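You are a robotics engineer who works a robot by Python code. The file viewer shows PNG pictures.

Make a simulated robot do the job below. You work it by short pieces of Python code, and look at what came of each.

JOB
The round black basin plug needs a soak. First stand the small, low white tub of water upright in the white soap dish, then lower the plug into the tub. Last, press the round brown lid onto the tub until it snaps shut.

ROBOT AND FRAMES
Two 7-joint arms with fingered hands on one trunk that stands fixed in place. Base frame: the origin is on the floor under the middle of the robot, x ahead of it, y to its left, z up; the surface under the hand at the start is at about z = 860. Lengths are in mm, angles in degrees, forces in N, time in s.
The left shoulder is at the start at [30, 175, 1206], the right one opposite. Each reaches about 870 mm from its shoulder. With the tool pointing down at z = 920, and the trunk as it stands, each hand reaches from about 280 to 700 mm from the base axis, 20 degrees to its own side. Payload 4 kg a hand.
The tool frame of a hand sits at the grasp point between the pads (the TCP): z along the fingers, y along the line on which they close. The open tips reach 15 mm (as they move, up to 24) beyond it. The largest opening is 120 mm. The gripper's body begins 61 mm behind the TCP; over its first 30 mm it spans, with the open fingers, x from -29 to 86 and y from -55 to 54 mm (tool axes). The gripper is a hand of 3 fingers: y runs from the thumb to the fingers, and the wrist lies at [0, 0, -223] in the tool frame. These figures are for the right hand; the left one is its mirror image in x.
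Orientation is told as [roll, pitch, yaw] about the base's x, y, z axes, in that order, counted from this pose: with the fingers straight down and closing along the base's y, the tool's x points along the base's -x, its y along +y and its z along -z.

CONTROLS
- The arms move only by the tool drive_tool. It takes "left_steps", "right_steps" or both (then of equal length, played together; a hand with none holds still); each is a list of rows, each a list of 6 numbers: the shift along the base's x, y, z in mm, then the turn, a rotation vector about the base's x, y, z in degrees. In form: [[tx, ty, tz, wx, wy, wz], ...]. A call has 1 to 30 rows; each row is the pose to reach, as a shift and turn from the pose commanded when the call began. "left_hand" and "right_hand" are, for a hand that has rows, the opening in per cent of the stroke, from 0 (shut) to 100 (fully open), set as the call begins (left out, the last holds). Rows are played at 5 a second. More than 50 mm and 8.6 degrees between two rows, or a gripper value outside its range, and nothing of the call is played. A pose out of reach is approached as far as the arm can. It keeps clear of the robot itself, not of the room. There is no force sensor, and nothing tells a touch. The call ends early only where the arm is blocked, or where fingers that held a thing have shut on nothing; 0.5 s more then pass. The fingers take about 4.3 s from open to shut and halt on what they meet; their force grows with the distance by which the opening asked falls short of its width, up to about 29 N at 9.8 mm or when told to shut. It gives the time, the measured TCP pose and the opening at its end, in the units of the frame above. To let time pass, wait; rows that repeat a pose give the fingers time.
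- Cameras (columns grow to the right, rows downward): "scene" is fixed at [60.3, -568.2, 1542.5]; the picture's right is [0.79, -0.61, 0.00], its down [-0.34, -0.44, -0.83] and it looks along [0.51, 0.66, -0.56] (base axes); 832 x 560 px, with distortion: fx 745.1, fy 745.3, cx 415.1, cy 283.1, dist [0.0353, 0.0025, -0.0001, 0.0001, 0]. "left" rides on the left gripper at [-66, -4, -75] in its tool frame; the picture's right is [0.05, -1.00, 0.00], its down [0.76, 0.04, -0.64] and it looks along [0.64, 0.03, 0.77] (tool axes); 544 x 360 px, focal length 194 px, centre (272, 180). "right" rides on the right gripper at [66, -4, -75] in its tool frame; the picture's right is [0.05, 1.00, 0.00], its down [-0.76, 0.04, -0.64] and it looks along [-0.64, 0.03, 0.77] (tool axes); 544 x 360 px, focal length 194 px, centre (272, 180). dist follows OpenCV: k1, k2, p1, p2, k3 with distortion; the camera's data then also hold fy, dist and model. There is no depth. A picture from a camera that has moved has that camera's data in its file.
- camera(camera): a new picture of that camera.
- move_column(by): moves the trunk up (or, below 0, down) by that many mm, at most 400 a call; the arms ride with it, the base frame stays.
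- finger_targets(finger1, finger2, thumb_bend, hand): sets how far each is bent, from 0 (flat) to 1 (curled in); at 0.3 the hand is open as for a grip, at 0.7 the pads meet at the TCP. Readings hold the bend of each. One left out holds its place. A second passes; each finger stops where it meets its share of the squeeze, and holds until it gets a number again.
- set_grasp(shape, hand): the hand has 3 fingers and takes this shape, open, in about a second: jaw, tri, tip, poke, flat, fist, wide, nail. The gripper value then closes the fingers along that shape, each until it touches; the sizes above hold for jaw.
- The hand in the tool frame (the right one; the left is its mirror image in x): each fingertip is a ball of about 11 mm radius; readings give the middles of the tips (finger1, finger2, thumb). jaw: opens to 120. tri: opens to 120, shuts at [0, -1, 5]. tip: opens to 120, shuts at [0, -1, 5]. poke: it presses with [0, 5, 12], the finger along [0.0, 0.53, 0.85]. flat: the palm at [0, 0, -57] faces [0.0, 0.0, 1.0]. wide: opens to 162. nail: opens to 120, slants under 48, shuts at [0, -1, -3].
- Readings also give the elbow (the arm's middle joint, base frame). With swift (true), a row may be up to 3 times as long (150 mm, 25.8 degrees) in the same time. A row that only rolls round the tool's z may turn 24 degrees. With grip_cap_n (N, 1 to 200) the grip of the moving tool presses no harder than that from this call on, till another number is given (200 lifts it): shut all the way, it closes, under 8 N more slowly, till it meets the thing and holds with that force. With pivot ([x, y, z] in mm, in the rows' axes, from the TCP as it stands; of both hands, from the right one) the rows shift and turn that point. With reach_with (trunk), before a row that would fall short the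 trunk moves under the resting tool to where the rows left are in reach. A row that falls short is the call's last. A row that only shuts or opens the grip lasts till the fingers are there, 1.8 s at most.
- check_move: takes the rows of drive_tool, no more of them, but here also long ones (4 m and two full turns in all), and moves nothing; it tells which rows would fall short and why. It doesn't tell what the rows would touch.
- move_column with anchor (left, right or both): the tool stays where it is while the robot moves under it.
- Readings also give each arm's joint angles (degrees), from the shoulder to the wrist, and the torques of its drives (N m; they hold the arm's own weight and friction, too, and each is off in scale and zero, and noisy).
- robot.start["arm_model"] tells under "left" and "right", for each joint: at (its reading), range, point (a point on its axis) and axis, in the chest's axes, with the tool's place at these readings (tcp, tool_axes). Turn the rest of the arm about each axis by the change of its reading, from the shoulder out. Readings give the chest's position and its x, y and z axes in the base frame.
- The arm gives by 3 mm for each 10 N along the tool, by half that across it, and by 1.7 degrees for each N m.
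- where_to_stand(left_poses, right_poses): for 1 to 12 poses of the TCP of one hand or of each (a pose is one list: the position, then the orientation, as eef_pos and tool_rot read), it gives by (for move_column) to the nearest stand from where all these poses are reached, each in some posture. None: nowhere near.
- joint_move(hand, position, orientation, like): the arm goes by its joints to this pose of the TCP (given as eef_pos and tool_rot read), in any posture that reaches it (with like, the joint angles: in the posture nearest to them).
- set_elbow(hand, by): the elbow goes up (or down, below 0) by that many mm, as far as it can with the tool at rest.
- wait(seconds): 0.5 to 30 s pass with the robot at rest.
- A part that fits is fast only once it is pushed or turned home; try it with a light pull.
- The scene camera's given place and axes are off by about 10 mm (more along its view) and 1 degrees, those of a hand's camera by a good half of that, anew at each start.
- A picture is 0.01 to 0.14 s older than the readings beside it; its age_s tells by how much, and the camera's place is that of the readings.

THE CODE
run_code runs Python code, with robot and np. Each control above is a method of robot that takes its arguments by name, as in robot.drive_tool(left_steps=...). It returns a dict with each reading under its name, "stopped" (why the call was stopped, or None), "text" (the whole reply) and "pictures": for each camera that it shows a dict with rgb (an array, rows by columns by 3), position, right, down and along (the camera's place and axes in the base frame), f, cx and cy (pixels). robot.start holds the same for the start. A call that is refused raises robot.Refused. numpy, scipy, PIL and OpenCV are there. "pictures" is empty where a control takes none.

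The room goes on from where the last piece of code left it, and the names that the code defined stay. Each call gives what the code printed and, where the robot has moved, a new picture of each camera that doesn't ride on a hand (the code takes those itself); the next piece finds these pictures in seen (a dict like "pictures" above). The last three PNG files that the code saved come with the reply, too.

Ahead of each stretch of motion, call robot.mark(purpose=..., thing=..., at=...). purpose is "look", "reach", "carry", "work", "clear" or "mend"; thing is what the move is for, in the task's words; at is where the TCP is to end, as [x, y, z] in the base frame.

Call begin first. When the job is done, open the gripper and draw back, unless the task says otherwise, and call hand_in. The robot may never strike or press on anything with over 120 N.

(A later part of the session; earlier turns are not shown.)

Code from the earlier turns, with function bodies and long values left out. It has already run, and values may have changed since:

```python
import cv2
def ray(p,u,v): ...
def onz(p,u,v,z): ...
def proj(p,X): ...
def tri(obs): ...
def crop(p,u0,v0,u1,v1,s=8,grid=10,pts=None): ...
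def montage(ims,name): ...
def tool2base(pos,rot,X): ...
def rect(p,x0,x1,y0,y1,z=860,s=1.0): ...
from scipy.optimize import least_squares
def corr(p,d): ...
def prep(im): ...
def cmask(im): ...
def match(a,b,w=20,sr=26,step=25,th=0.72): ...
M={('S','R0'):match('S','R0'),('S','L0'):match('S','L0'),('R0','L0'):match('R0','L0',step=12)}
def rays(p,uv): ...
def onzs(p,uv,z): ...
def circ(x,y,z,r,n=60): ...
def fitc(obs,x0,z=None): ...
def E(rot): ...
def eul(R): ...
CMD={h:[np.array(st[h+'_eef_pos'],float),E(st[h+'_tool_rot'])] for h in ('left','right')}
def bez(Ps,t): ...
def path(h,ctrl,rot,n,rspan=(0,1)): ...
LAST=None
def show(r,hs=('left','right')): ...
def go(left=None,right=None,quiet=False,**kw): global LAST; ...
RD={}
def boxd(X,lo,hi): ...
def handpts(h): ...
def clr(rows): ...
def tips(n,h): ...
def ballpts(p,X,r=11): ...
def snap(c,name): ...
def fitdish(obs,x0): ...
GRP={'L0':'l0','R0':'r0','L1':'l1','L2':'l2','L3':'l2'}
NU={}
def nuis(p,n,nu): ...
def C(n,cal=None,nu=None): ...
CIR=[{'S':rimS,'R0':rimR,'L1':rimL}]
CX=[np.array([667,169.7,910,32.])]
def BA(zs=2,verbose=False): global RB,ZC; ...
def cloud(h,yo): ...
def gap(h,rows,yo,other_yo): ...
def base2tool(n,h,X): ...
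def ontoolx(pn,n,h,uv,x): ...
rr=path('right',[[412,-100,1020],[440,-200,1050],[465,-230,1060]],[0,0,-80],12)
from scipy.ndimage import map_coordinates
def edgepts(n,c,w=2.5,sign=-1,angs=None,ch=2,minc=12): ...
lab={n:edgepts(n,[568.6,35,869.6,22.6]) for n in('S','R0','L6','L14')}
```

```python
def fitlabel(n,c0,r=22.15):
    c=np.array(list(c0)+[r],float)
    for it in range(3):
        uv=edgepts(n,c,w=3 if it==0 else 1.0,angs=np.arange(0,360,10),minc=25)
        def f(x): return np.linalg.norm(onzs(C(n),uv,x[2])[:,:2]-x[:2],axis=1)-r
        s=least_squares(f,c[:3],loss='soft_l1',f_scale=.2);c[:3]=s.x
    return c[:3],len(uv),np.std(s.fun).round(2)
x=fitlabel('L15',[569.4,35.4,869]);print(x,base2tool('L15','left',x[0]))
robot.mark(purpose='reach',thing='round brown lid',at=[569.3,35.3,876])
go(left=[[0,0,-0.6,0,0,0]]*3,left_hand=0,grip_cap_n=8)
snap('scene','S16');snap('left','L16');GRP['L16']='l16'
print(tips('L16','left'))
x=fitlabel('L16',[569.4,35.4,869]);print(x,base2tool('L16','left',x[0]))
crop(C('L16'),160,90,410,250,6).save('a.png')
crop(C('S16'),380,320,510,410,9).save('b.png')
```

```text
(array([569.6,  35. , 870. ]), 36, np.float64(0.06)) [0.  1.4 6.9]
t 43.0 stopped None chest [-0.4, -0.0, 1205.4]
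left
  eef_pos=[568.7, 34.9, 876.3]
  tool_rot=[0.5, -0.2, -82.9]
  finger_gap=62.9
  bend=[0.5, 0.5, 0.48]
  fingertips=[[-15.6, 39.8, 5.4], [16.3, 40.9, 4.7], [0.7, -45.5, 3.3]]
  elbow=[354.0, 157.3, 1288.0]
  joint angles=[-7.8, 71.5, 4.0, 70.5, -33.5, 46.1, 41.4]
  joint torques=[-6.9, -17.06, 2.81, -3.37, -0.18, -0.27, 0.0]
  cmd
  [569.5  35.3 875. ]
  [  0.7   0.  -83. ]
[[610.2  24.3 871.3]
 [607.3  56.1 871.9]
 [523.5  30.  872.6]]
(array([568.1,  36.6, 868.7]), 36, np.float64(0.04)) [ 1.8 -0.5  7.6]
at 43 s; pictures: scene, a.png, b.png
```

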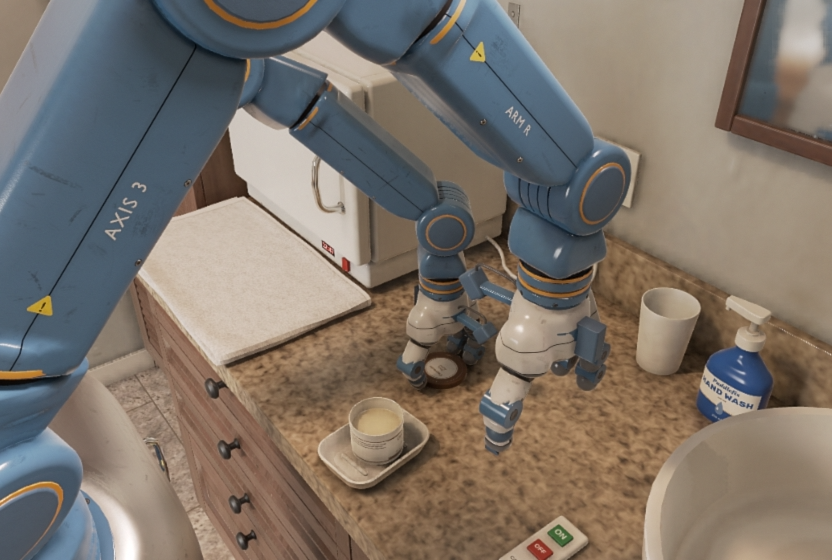

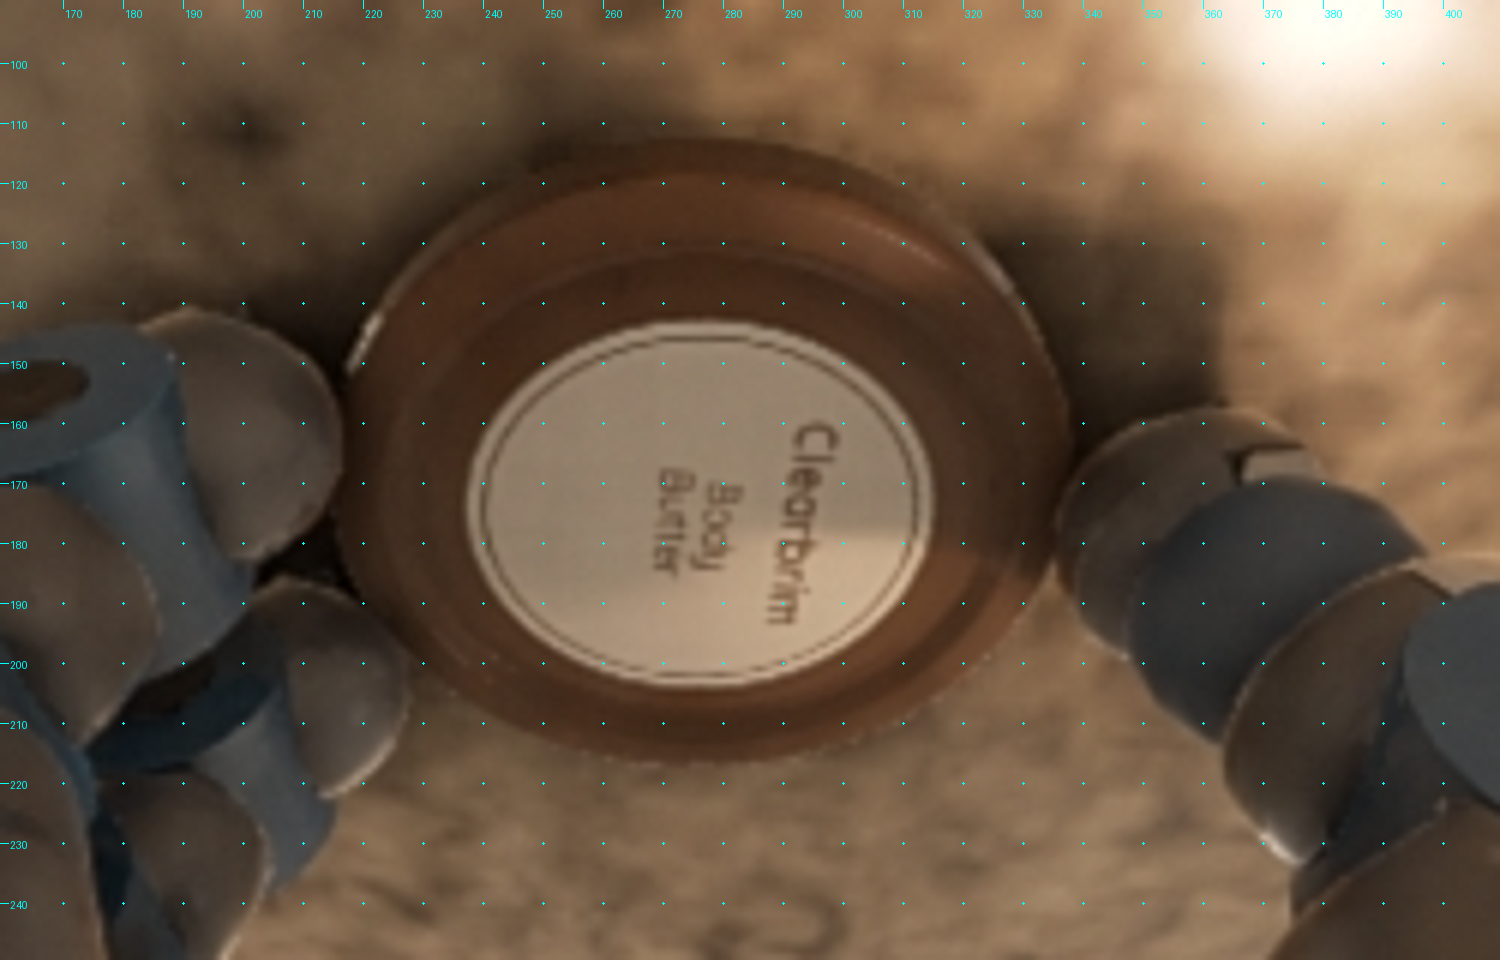

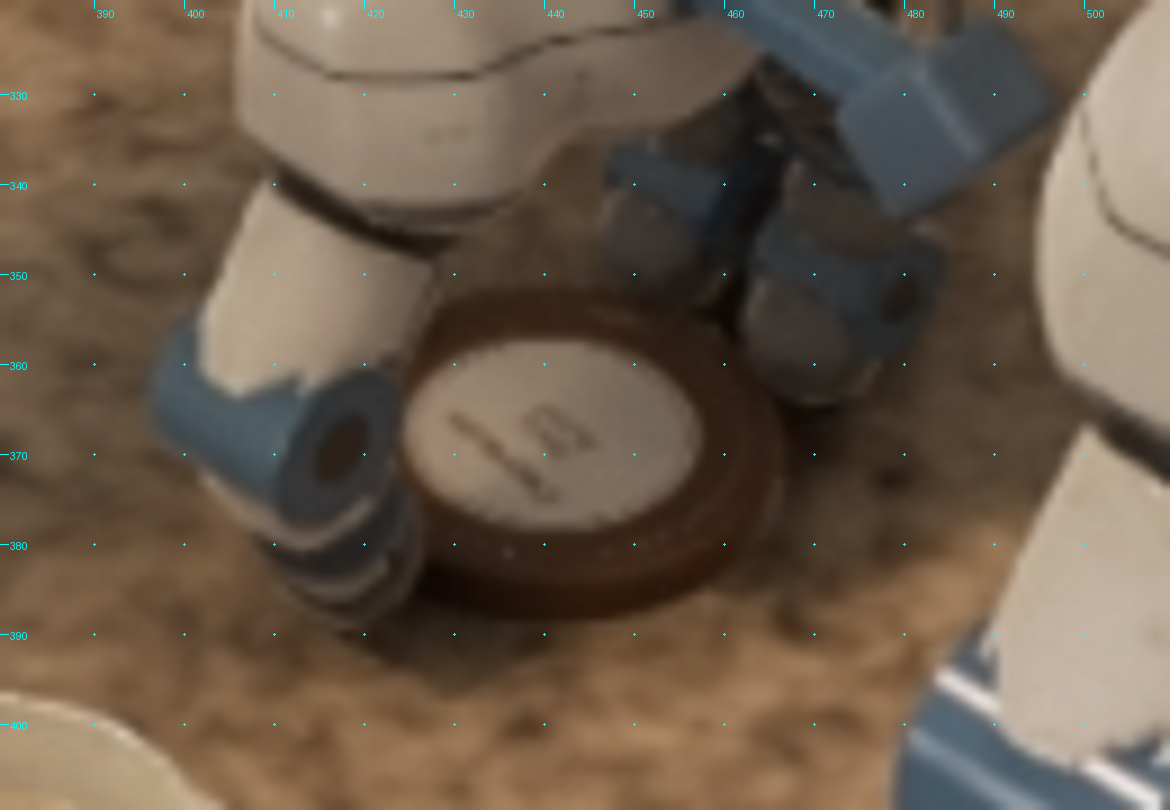

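```python
robot.mark(purpose='carry',thing='round brown lid',at=[416.5,-33,930])
rows=path('left',[[569,35,950],[520,12,970],[417,-33,975],[416.7,-33,944]],[0.6,-0.1,-83],16)
print(np.c_[np.array(rows)[:,:3]+CMD['left'][0],gap('left',rows,70,80)])
go(left=rows)
snap('scene','S17');snap('left','L17');GRP['L17']='l17'
x=fitlabel('L17',tool2base(LAST['left_eef_pos'],LAST['left_tool_rot'],[1.8,-.5,7.6])[0]);print(x,base2tool('L17','left',x[0]))
crop(C('L17'),160,70,410,240,6).save('a.png')
crop(C('S17'),310,360,440,490,8).save('b.png')
```

```text
[[569.5  35.3 877.2 138.5]
 [569.2  35.1 883.5 135.9]
 [568.   34.6 893.8 131.7]
 [564.8  33.1 907.3 126.5]
 [557.9  29.9 922.4 120.5]
 [546.1  24.5 936.8 114.4]
 [530.   17.2 948.2  94.7]
 [511.5   8.9 956.2  76.1]
 [492.    0.2 961.1  61.6]
 [472.9  -8.3 963.4  54.3]
 [455.2 -16.2 963.4  50.5]
 [439.7 -23.  961.4  49.6]
 [427.5 -28.3 957.4  51.6]
 [419.6 -31.7 951.7  53.9]
 [416.9 -32.9 946.1  53.1]
 [416.7 -33.  944.   53.2]]
t 46.7 stopped None chest [-0.2, -0.1, 1205.4]
left
  eef_pos=[416.9, -33.8, 943.7]
  tool_rot=[0.5, 0.1, -82.9]
  finger_gap=62.3
  bend=[0.5, 0.5, 0.48]
  fingertips=[[-15.6, 39.8, 5.4], [14.6, 41.3, 5.3], [0.7, -45.5, 3.3]]
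  elbow=[292.2, 114.8, 1408.7]
  joint angles=[-26.0, 53.4, -0.7, 106.9, -34.2, 33.0, 63.6]
  joint torques=[-5.51, -14.04, 3.28, -3.42, 0.01, 0.1, -0.04]
  cmd
  [416.7 -33.  944. ]
  [  0.6  -0.1 -83. ]
(array([415.9, -32.2, 935.5]), 36, np.float64(0.1)) [ 1.7 -0.8  8.1]
at 47 s; pictures: scene, a.png, b.png
```

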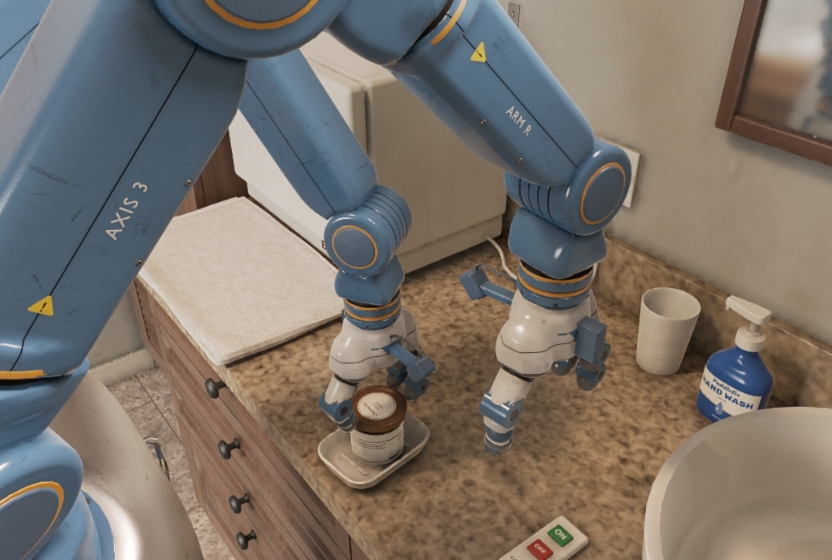

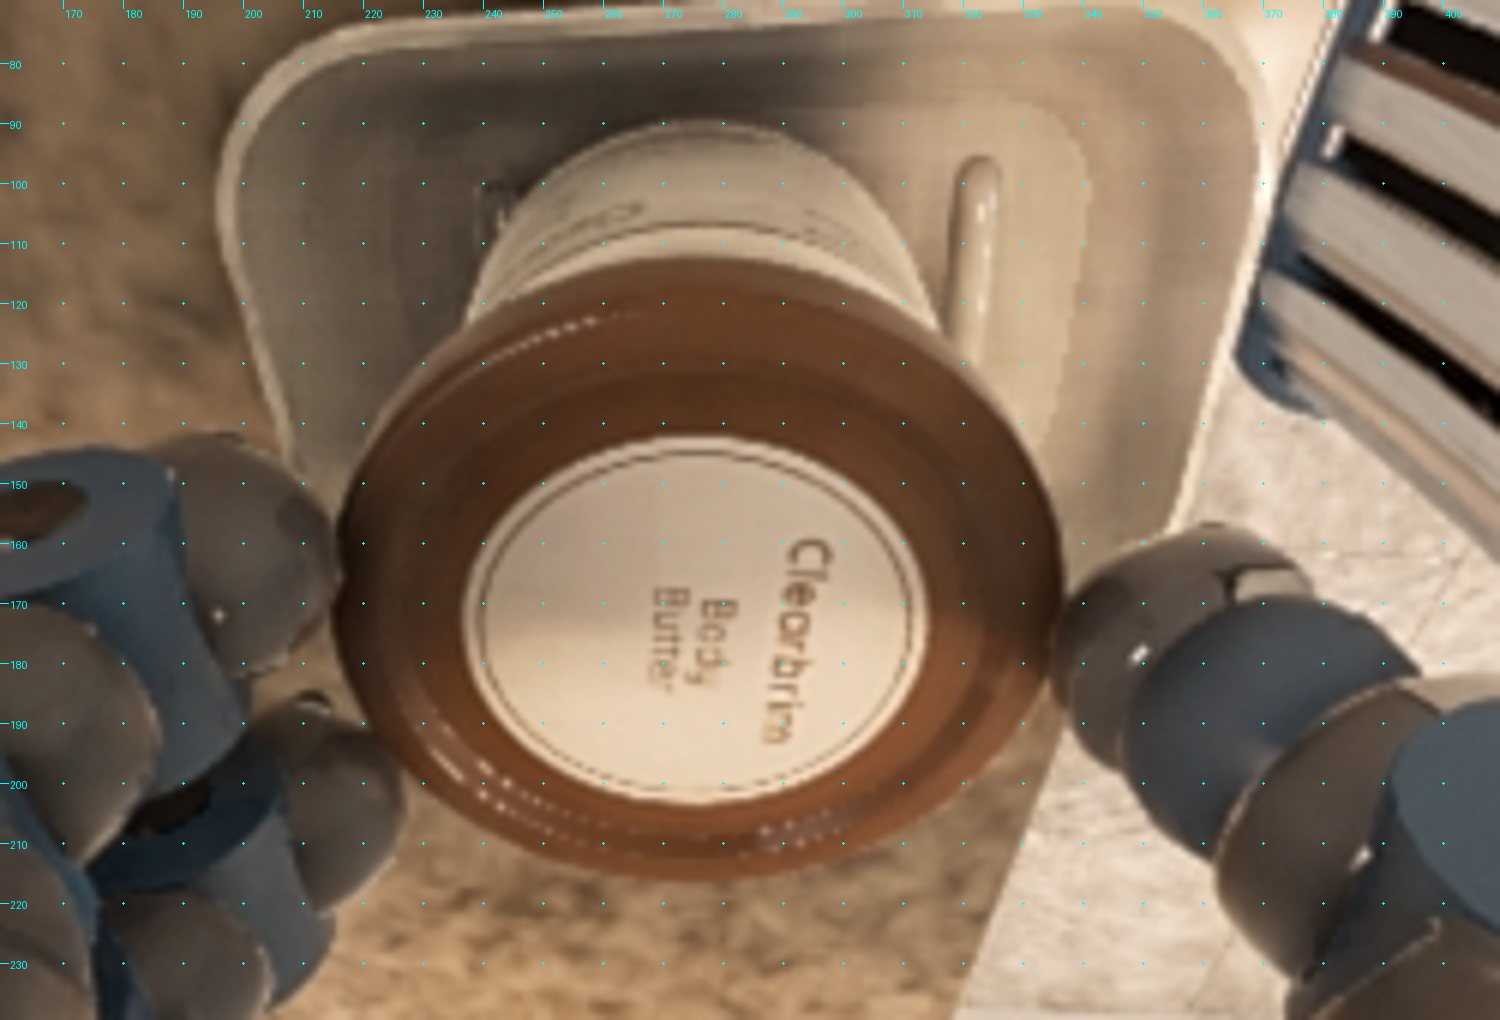

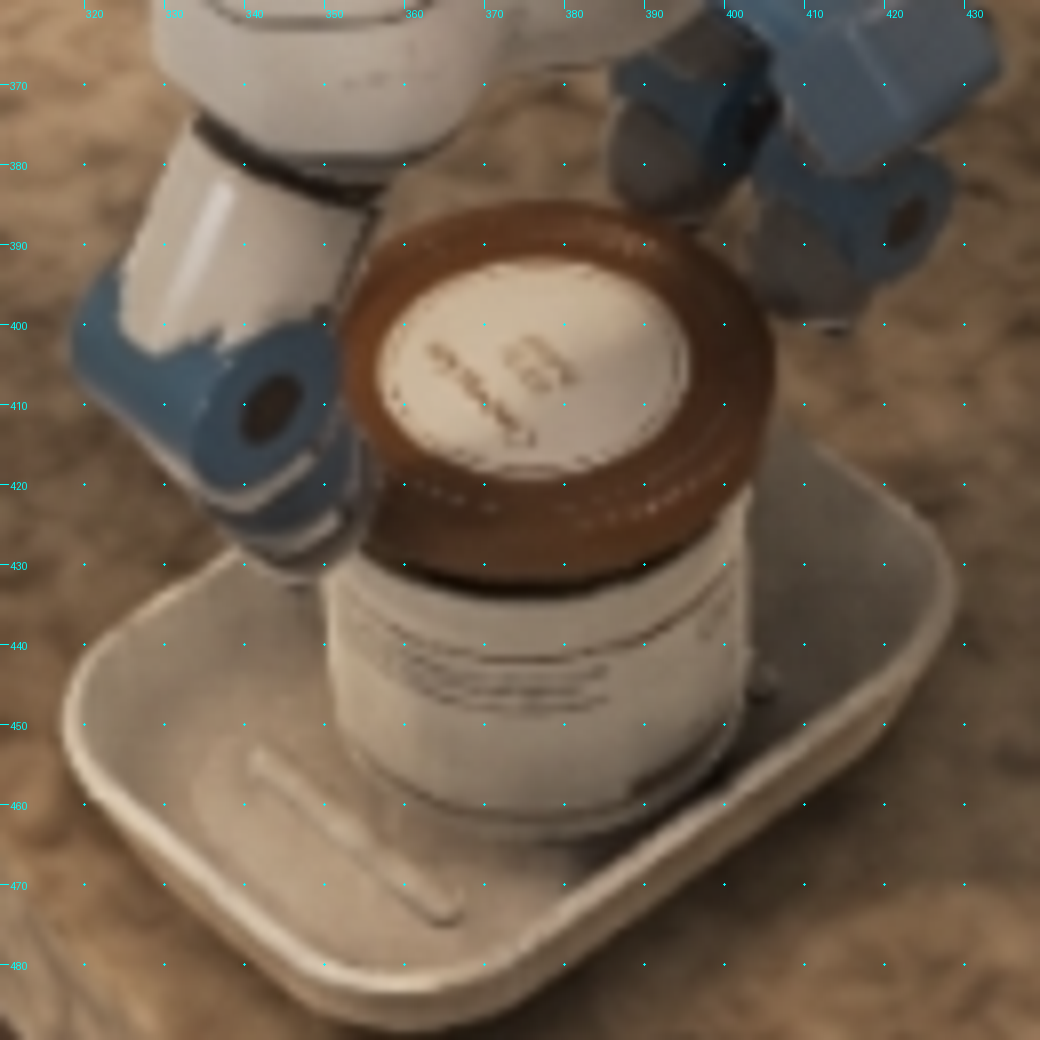

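```python
M['S6','L17']=match('S6','L17',step=14,sr=8);M['L4','L17']=match('L4','L17',step=14,sr=8)
x=fitlabel('L17',[415.9,-32.2,935.5])[0]
CIR.append({'S17':edgepts('S17',list(x)+[22.15]),'L17':edgepts('L17',list(x)+[22.15],w=1)});CX.append(np.r_[x,22.15])
BA()
print('label L17',fitlabel('L17',x),'S17',fitc({'S17':CIR[-1]['S17']},CX[-1],z=CX[-1][2]))
def linepts(n,c,angs,w=2.5):
    p=C(n);g=cv2.GaussianBlur(p['rgb'][...,1].astype(np.float32),(0,0),0.5);out=[]
    for a in np.radians(angs):
        zs=c[2]+np.linspace(-w,w,61);uv=proj(p,np.stack([np.full(61,c[0]+c[3]*np.cos(a)),np.full(61,c[1]+c[3]*np.sin(a)),zs],1))
        v=map_coordinates(g,[uv[:,1],uv[:,0]],order=3);k=v.argmin()
        if 2<k<58: out.append((*uv[k],zs[k]))
    return np.array(out)
c=CX[3]
for n,an in (('L5',np.arange(-130,-35,10)),('S6',np.arange(-170,-70,10)),('R11',np.arange(50,130,10))):
    print(n,linepts(n,[c[0],c[1],c[2]-10.5,31.5],an)[:,2])
zl=np.median(linepts('L5',[c[0],c[1],c[2]-10.5,31.5],np.arange(-130,-35,10))[:,2])
def fitxy(n,uv,z,r):
    return least_squares(lambda x:np.linalg.norm(onzs(C(n),uv,z)[:,:2]-x,axis=1)-r,[416,-32.],loss='soft_l1',f_scale=.2).x
for n,an in (('L5',np.arange(-130,-35,5)),('L17',np.arange(-130,-35,5)),('S6',np.arange(-180,-60,5)),('S17',np.arange(-180,-60,5))):
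    print(n,fitxy(n,linepts(n,[416.2,-32,zl,31.5],an)[:,:2],zl,31.5).round(2))
def fittilt(ns,c0,r=22.15):
    def f(x):
        nrm=np.array([np.tan(np.radians(x[3])),np.tan(np.radians(x[4])),1]);out=[]
        for n,uv in ns.items():
            p=C(n);d=rays(p,uv);t=((x[:3]-p['position'])@nrm)/(d@nrm);X=p['position']+d*t[:,None]
            out.append((np.linalg.norm(X-x[:3],axis=1)-r)*(1 if n[0]!='S' else .5))
        return np.concatenate(out)
    return least_squares(f,np.r_[c0,0.1,0.1]).x
for n,c0 in (('L15',[569.6,35,870]),('L16',[568.1,36.6,868.7]),('L17',fitlabel('L17',x)[0])):
    print(n,fittilt({n:edgepts(n,list(c0)+[22.15],w=1,angs=np.arange(0,360,5))},c0))
```

```text
{'scene': array([ 3.47,  9.17, 16.69,  0.14, -0.56, -0.3 ]), 'right': array([-0.  , -0.26, 13.6 ,  0.04, -0.43,  0.43]), 'left': array([-0.63,  0.04, -4.76,  0.14, -0.11,  0.4 ])} ZC 861.1643285761702 RB 10.817808292097292 
sd [0.96 0.53 0.98 0.02 0.06 0.04 0.24 0.27 0.41 0.07 0.08 0.08 0.24 0.28
 0.4  0.05 0.06 0.07 0.42 0.16] 
 {'l0': array([-0.07,  0.35,  0.15,  0.12,  0.06, -0.05]), 'l1': array([0.32, 1.48, 0.12, 0.05, 0.12, 0.  ]), 'l2': array([ 0.51, -0.22, -1.1 ,  0.03,  0.05, -0.02]), 'r0': array([-0.91,  1.46, -1.16, -0.  ,  0.03, -0.09]), 'l4': array([ 0.1 ,  0.24,  0.06, -0.02, -0.03,  0.06]), 'l5': array([ 0.07, -0.04,  0.22, -0.01, -0.03, -0.01]), 'l6': array([-0.45, -1.89, -0.55, -0.03, -0.06,  0.04]), 'r7': array([ 0.45,  0.19,  0.51,  0.01, -0.09,  0.06]), 'r8': array([-0.34,  0.2 ,  0.16, -0.03,  0.03, -0.01]), 'r11': array([ 0.65, -1.  ,  1.25, -0.02,  0.03,  0.  ]), 'r9': array([-0.,  0.,  0.,  0., -0.,  0.]), 'l14': array([-0.81,  0.02, -0.18, -0.08,  0.09, -0.08]), 'r12': array([-0., -0.,  0.,  0.,  0.,  0.]), 'r13': array([-0., -0., -0., -0.,  0.,  0.]), 'l15': array([-0.,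  0.,  0.,  0.,  0.,  0.]), 'l16': array([ 0., -0., -0., -0., -0., -0.]), 'l17': array([ 0.46, -0.74,  0.51, -0.04, -0.01,  0.02])} 
 [array([667.21, 171.26, 910.31,  31.96]), array([417.51, -35.72, 945.67,  31.16]), array([ 674.8 , -165.82,  863.78,   24.26]), array([416.85, -32.17, 919.32,  31.88]), array([416.36, -32.17, 934.98,  22.42])]
label L17 (array([416.4, -33. , 936.1]), 36, np.float64(0.09)) S17 (array([416.4, -32.3, -89.3,  22.4]), np.float64(0.6))
L5 [908.2 908.3 908.5 908.3 908.3 908.5 908.7 908.7 908.7]
S6 [908.  908.2 908.7 909.2 908.4 908.7 908.8 908.3 908.3 908.6]
R11 [910.  906.6 908.9 909.6 910.3]
L5 [416.7 -32.2]
L17 [415.7 -31.9]
S6 [417.  -32.2]
S17 [415.7 -31.9]
L15 [569.6  35.1 869.9   0.   -0.3]
L16 [568.1  36.6 868.8   0.1  -0. ]
L17 [416.4 -32.7 935.6   0.   -0.7]
at 47 s; pictures: none, as the robot has not moved
```

```python
robot.mark(purpose='carry',thing='round brown lid',at=[416,-32.4,931])
go(left=path('left',[[416.1,-32.4,940],[416.1,-32.4,936],[416.1,-32.4,931]],None,6))
def lidstate(k,c0):
    snap('scene',f'S{k}');snap('left',f'L{k}')
    try:
        x=fitlabel(f'L{k}',c0);print('hand cam label',x,'in tool',base2tool(f'L{k}','left',x[0]))
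        print('tilt',fittilt({f'L{k}':edgepts(f'L{k}',list(x[0])+[22.15],w=1,angs=np.arange(0,360,5))},x[0]))
        c0=x[0]
    except Exception as e: print(e)
    try:
        t=fitxy(f'S{k}',linepts(f'S{k}',[415.7,-31.9,zl,31.5],np.arange(-170,-70,5),w=1.5)[:,:2],zl,31.5);print('tub xy scene',t)
    except Exception as e: print(e)
    try:
        uv=edgepts(f'S{k}',list(c0)+[22.3])
        def f(x): return np.linalg.norm(onzs(C(f'S{k}'),uv,x[0])[:,:2]-(np.array([415.7,-31.9])+x[1]*np.array([.833,-.553])),axis=1)-22.4
        print('scene label z, sideways',least_squares(f,[c0[2],0.],loss='soft_l1',f_scale=.3).x,len(uv))
    except Exception as e: print(e)
    crop(C(f'L{k}'),160,70,410,240,6).save('a.png')
    crop(C(f'S{k}'),310,360,440,490,8).save('b.png')
lidstate(18,tool2base(LAST['left_eef_pos'],LAST['left_tool_rot'],[1.8,-.5,7.6])[0])
```

```text
t 48.0 stopped None chest [-0.1, -0.0, 1205.4]
left
  eef_pos=[416.3, -33.4, 931.6]
  tool_rot=[0.5, 0.1, -82.9]
  finger_gap=62.3
  bend=[0.5, 0.5, 0.48]
  fingertips=[[-15.6, 39.8, 5.4], [14.6, 41.3, 5.3], [0.7, -45.5, 3.3]]
  elbow=[295.2, 107.4, 1400.5]
  joint angles=[-26.1, 55.0, -1.5, 106.9, -34.7, 31.3, 64.0]
  joint torques=[-5.89, -14.69, 2.77, -3.29, -0.07, -0.05, -0.02]
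  cmd
  [416.1 -32.4 931. ]
  [  0.6  -0.1 -83. ]
hand cam label (array([414.3, -32.4, 924.5]), 36, np.float64(0.05)) in tool [ 1.2 -1.9  7.1]
tilt [414.3 -32.3 924.3   0.   -0.3]
tub xy scene [415.6 -31.9]
scene label z, sideways [923.4  -0.4] 24
at 48 s; pictures: scene, a.png, b.png
```

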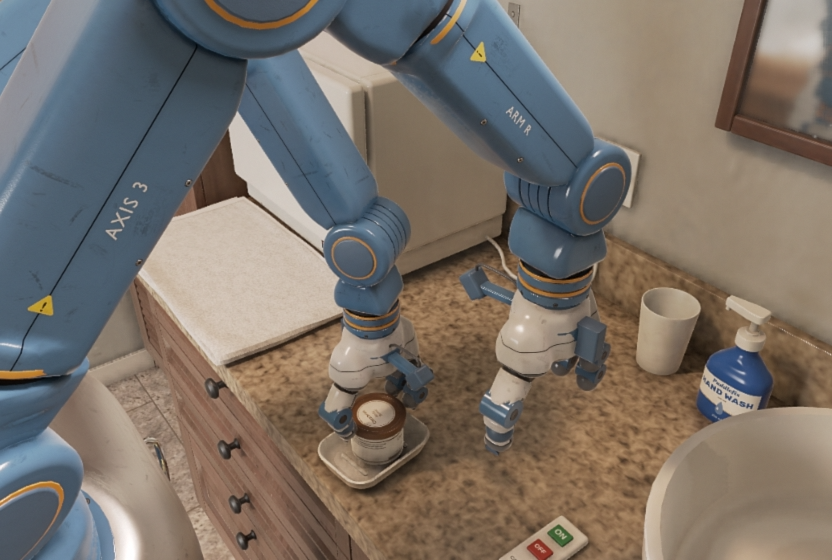

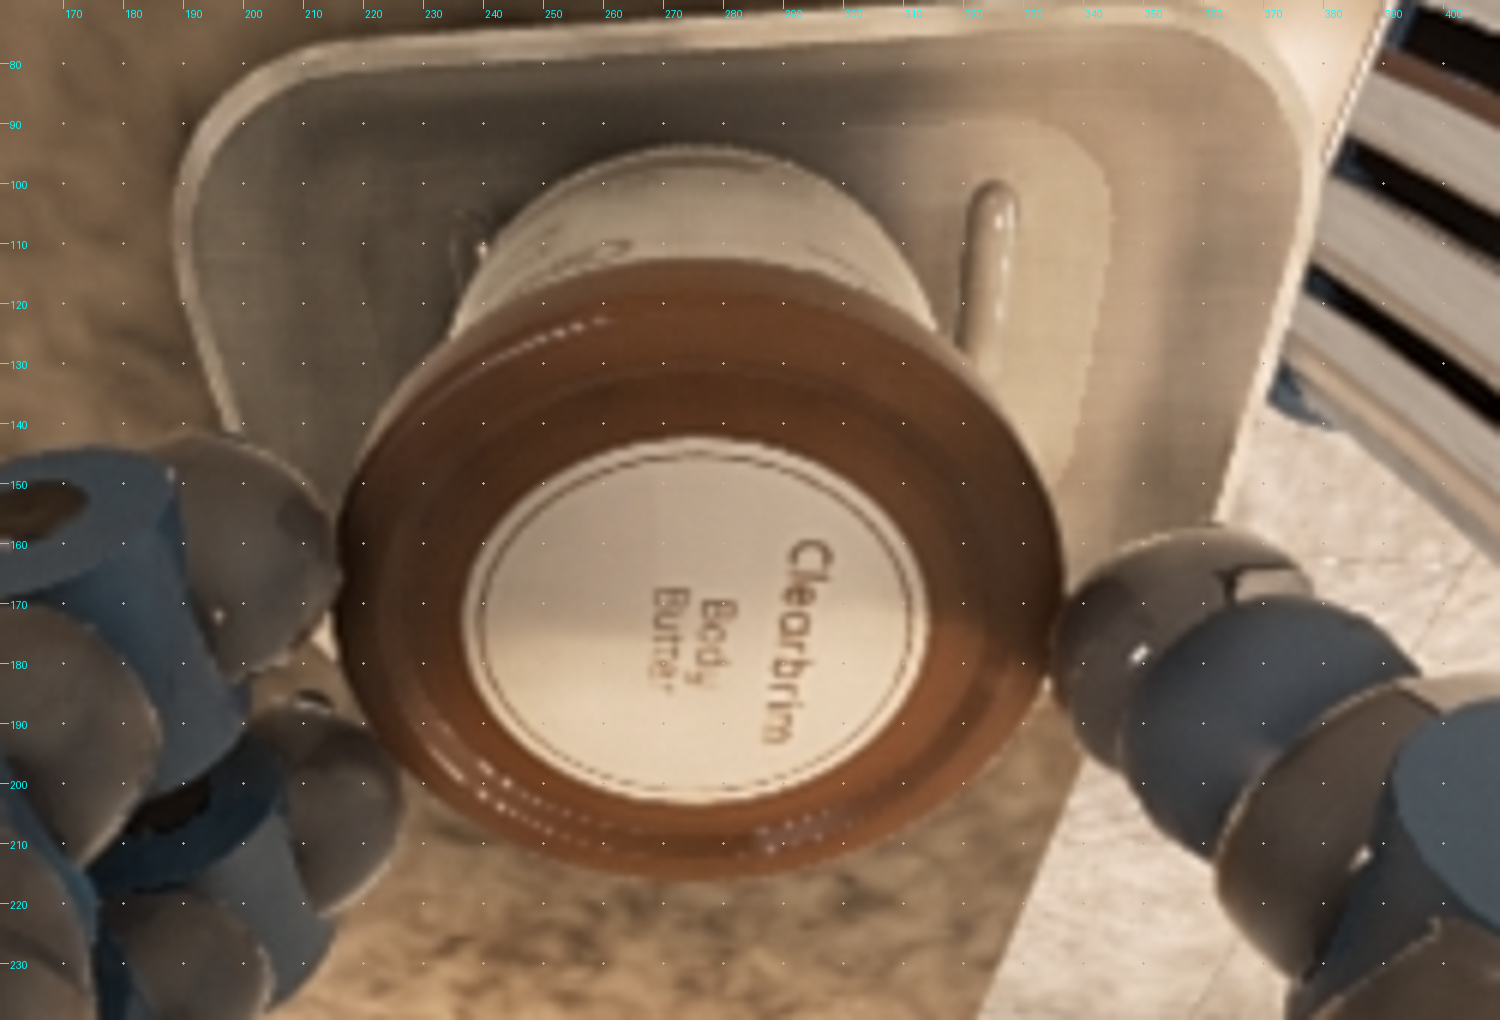

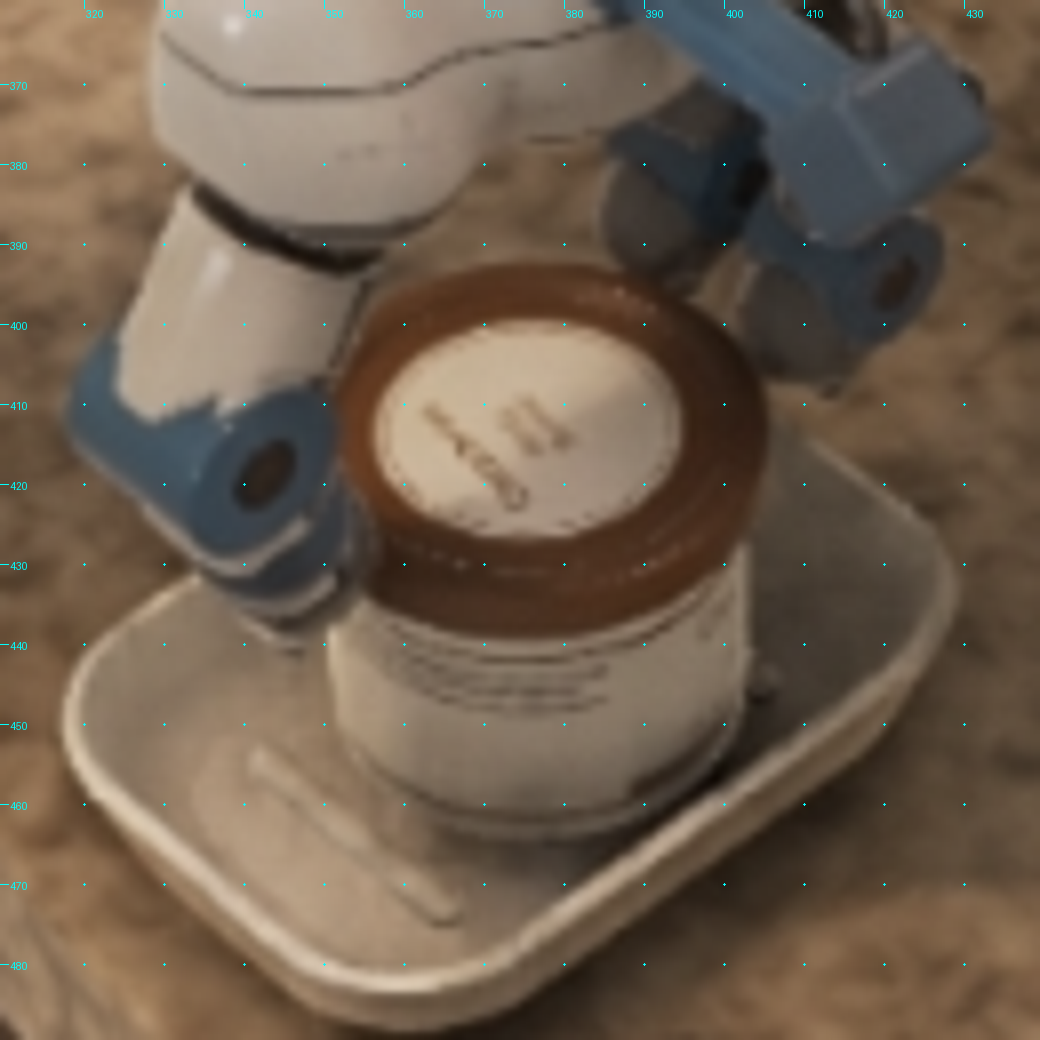

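```python
robot.mark(purpose='work',thing='round brown lid',at=[416.3,-32.4,927])
go(left=path('left',[[416.3,-32.4,927]],None,3))
lidstate(19,[415.5,-32,922.5])
```

```text
t 48.9 stopped None chest [-0.5, 0.1, 1205.4]
left
  eef_pos=[415.7, -33.8, 930.1]
  tool_rot=[0.7, -0.2, -82.9]
  finger_gap=62.3
  bend=[0.51, 0.5, 0.48]
  fingertips=[[-16.0, 40.0, 4.7], [15.9, 41.0, 5.1], [0.7, -45.5, 3.3]]
  elbow=[294.8, 107.3, 1402.0]
  joint angles=[-26.2, 55.3, -1.7, 106.9, -34.8, 30.6, 64.2]
  joint torques=[-5.23, -12.05, 2.19, -1.53, -0.08, -0.14, -0.02]
  cmd
  [416.3 -32.4 927. ]
  [  0.6  -0.1 -83. ]
hand cam label (array([415.4, -33.6, 923.2]), 36, np.float64(0.07)) in tool [ 0.2 -0.3  6.9]
tilt [415.4 -33.5 923.   -0.2  -0.3]
tub xy scene [415.7 -31.9]
scene label z, sideways [922.2   0.1] 24
at 49 s; pictures: scene, a.png, b.png
```

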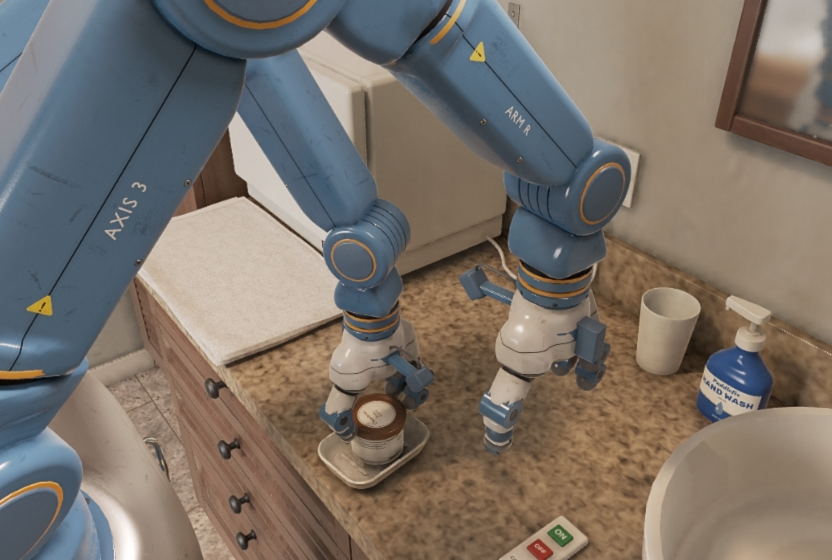

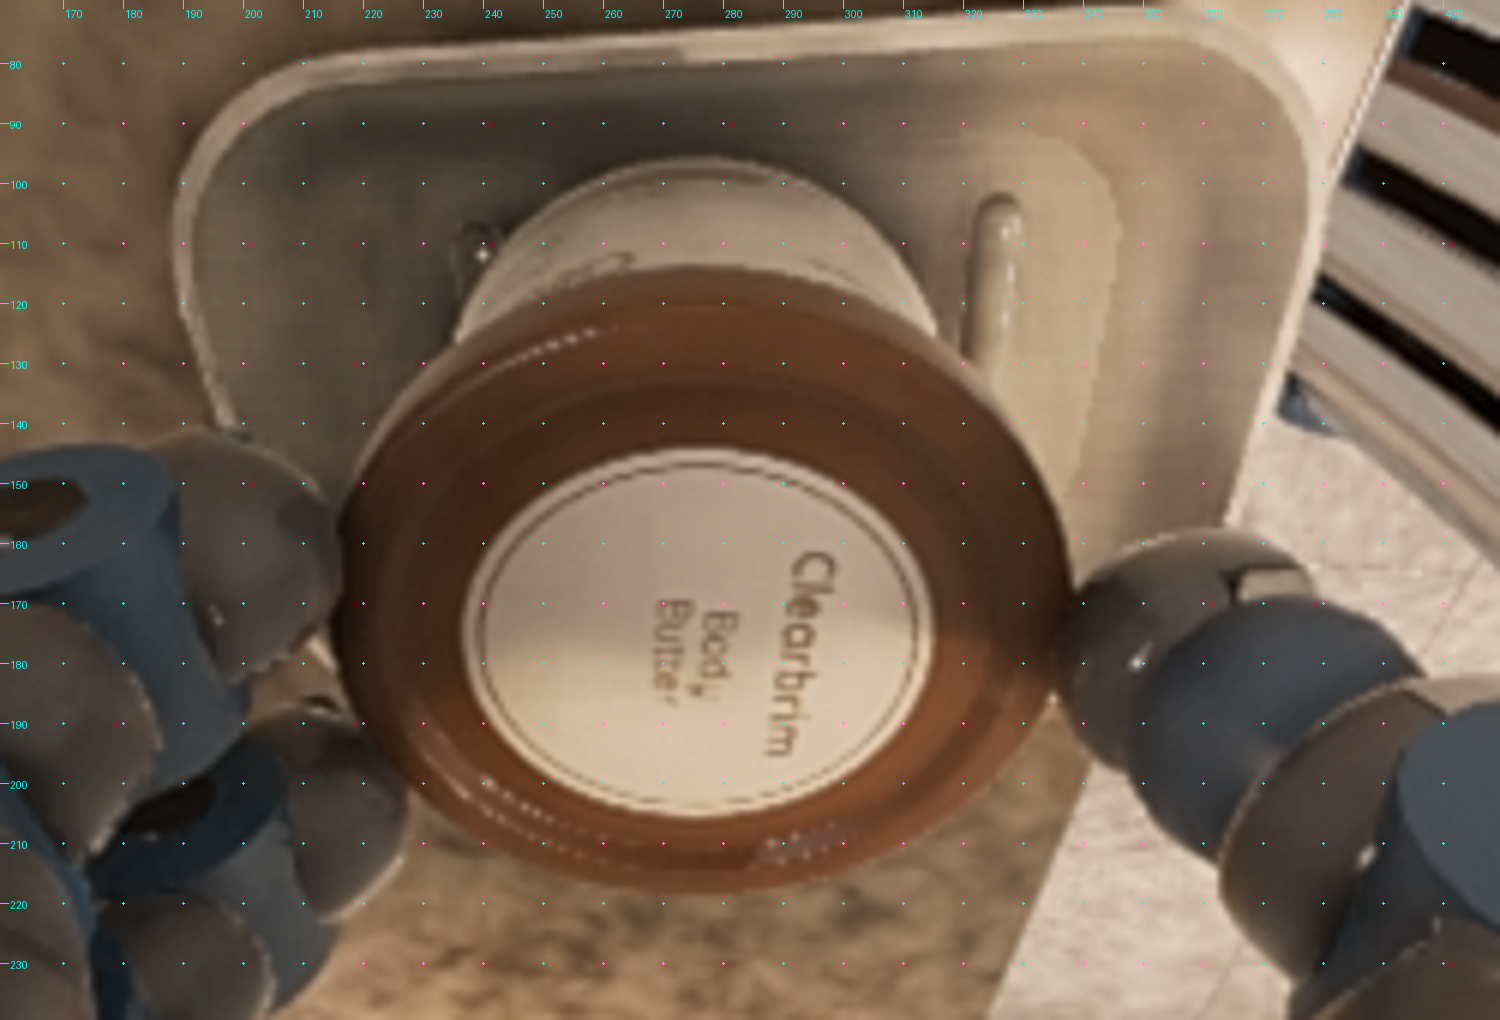

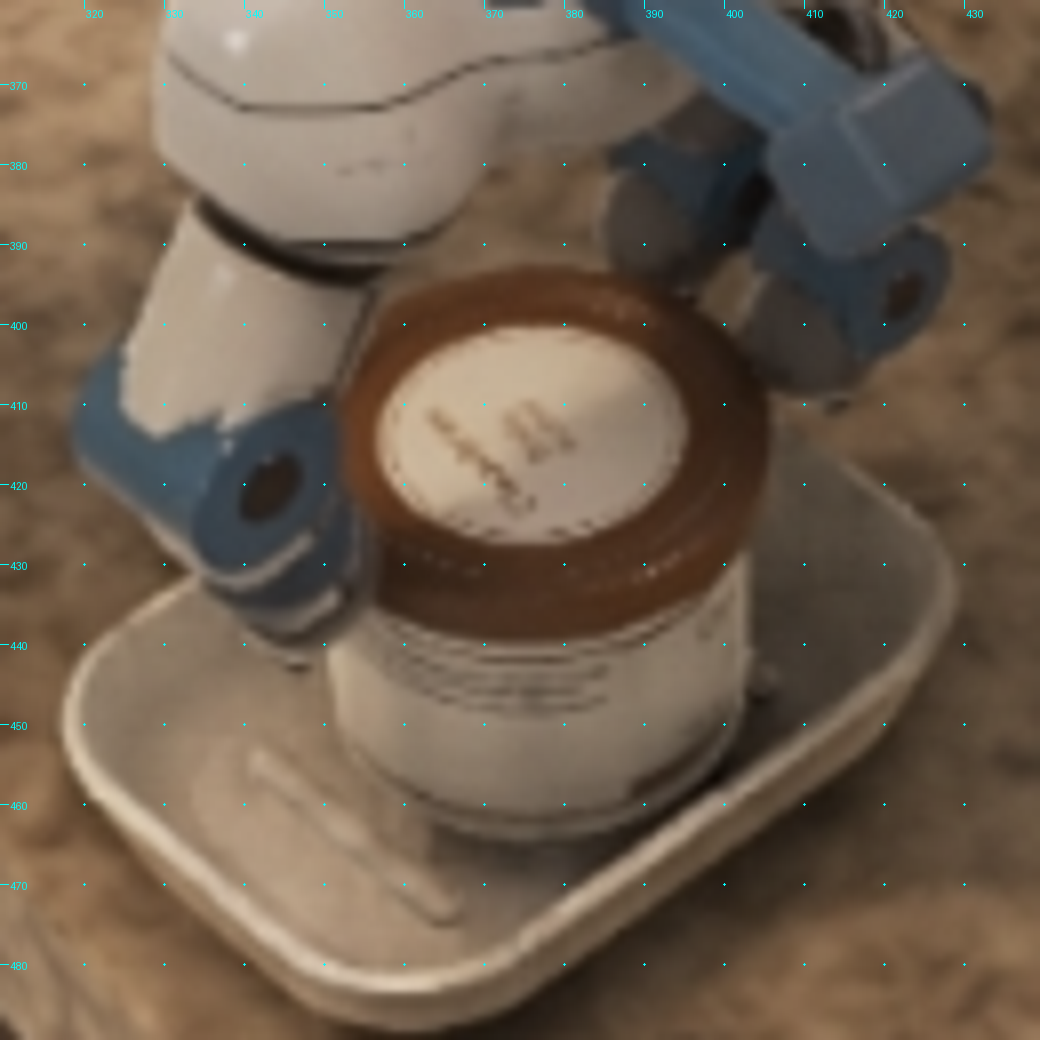

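```python
robot.mark(purpose='work',thing='round brown lid',at=[416.3,-32.4,928])
go(left=path('left',[[416.5,-32.3,921]],None,6),left_hand=0,grip_cap_n=20)
lidstate(20,[415.5,-32,921.5])
```

```text
t 50.3 stopped None chest [0.0, 0.4, 1206.0]
left
  eef_pos=[416.2, -33.4, 926.6]
  tool_rot=[0.6, -0.2, -82.9]
  finger_gap=61.7
  bend=[0.51, 0.51, 0.48]
  fingertips=[[-15.8, 38.8, 3.6], [16.3, 40.3, 4.6], [0.7, -45.5, 3.3]]
  elbow=[298.6, 109.3, 1396.7]
  joint angles=[-25.9, 55.7, -1.7, 106.6, -34.8, 30.5, 64.0]
  joint torques=[-3.51, -9.18, 1.27, -1.93, -0.29, -0.44, -0.07]
  cmd
  [416.5 -32.3 921. ]
  [  0.6  -0.1 -83. ]
hand cam label (array([414. , -32.6, 922.2]), 36, np.float64(0.06)) in tool [ 1.1 -2.1  4.4]
tilt [414.  -32.6 922.2   0.   -0. ]
tub xy scene [415.9 -31.9]
scene label z, sideways [921.2  -0.2] 23
at 50 s; pictures: scene, a.png, b.png
```

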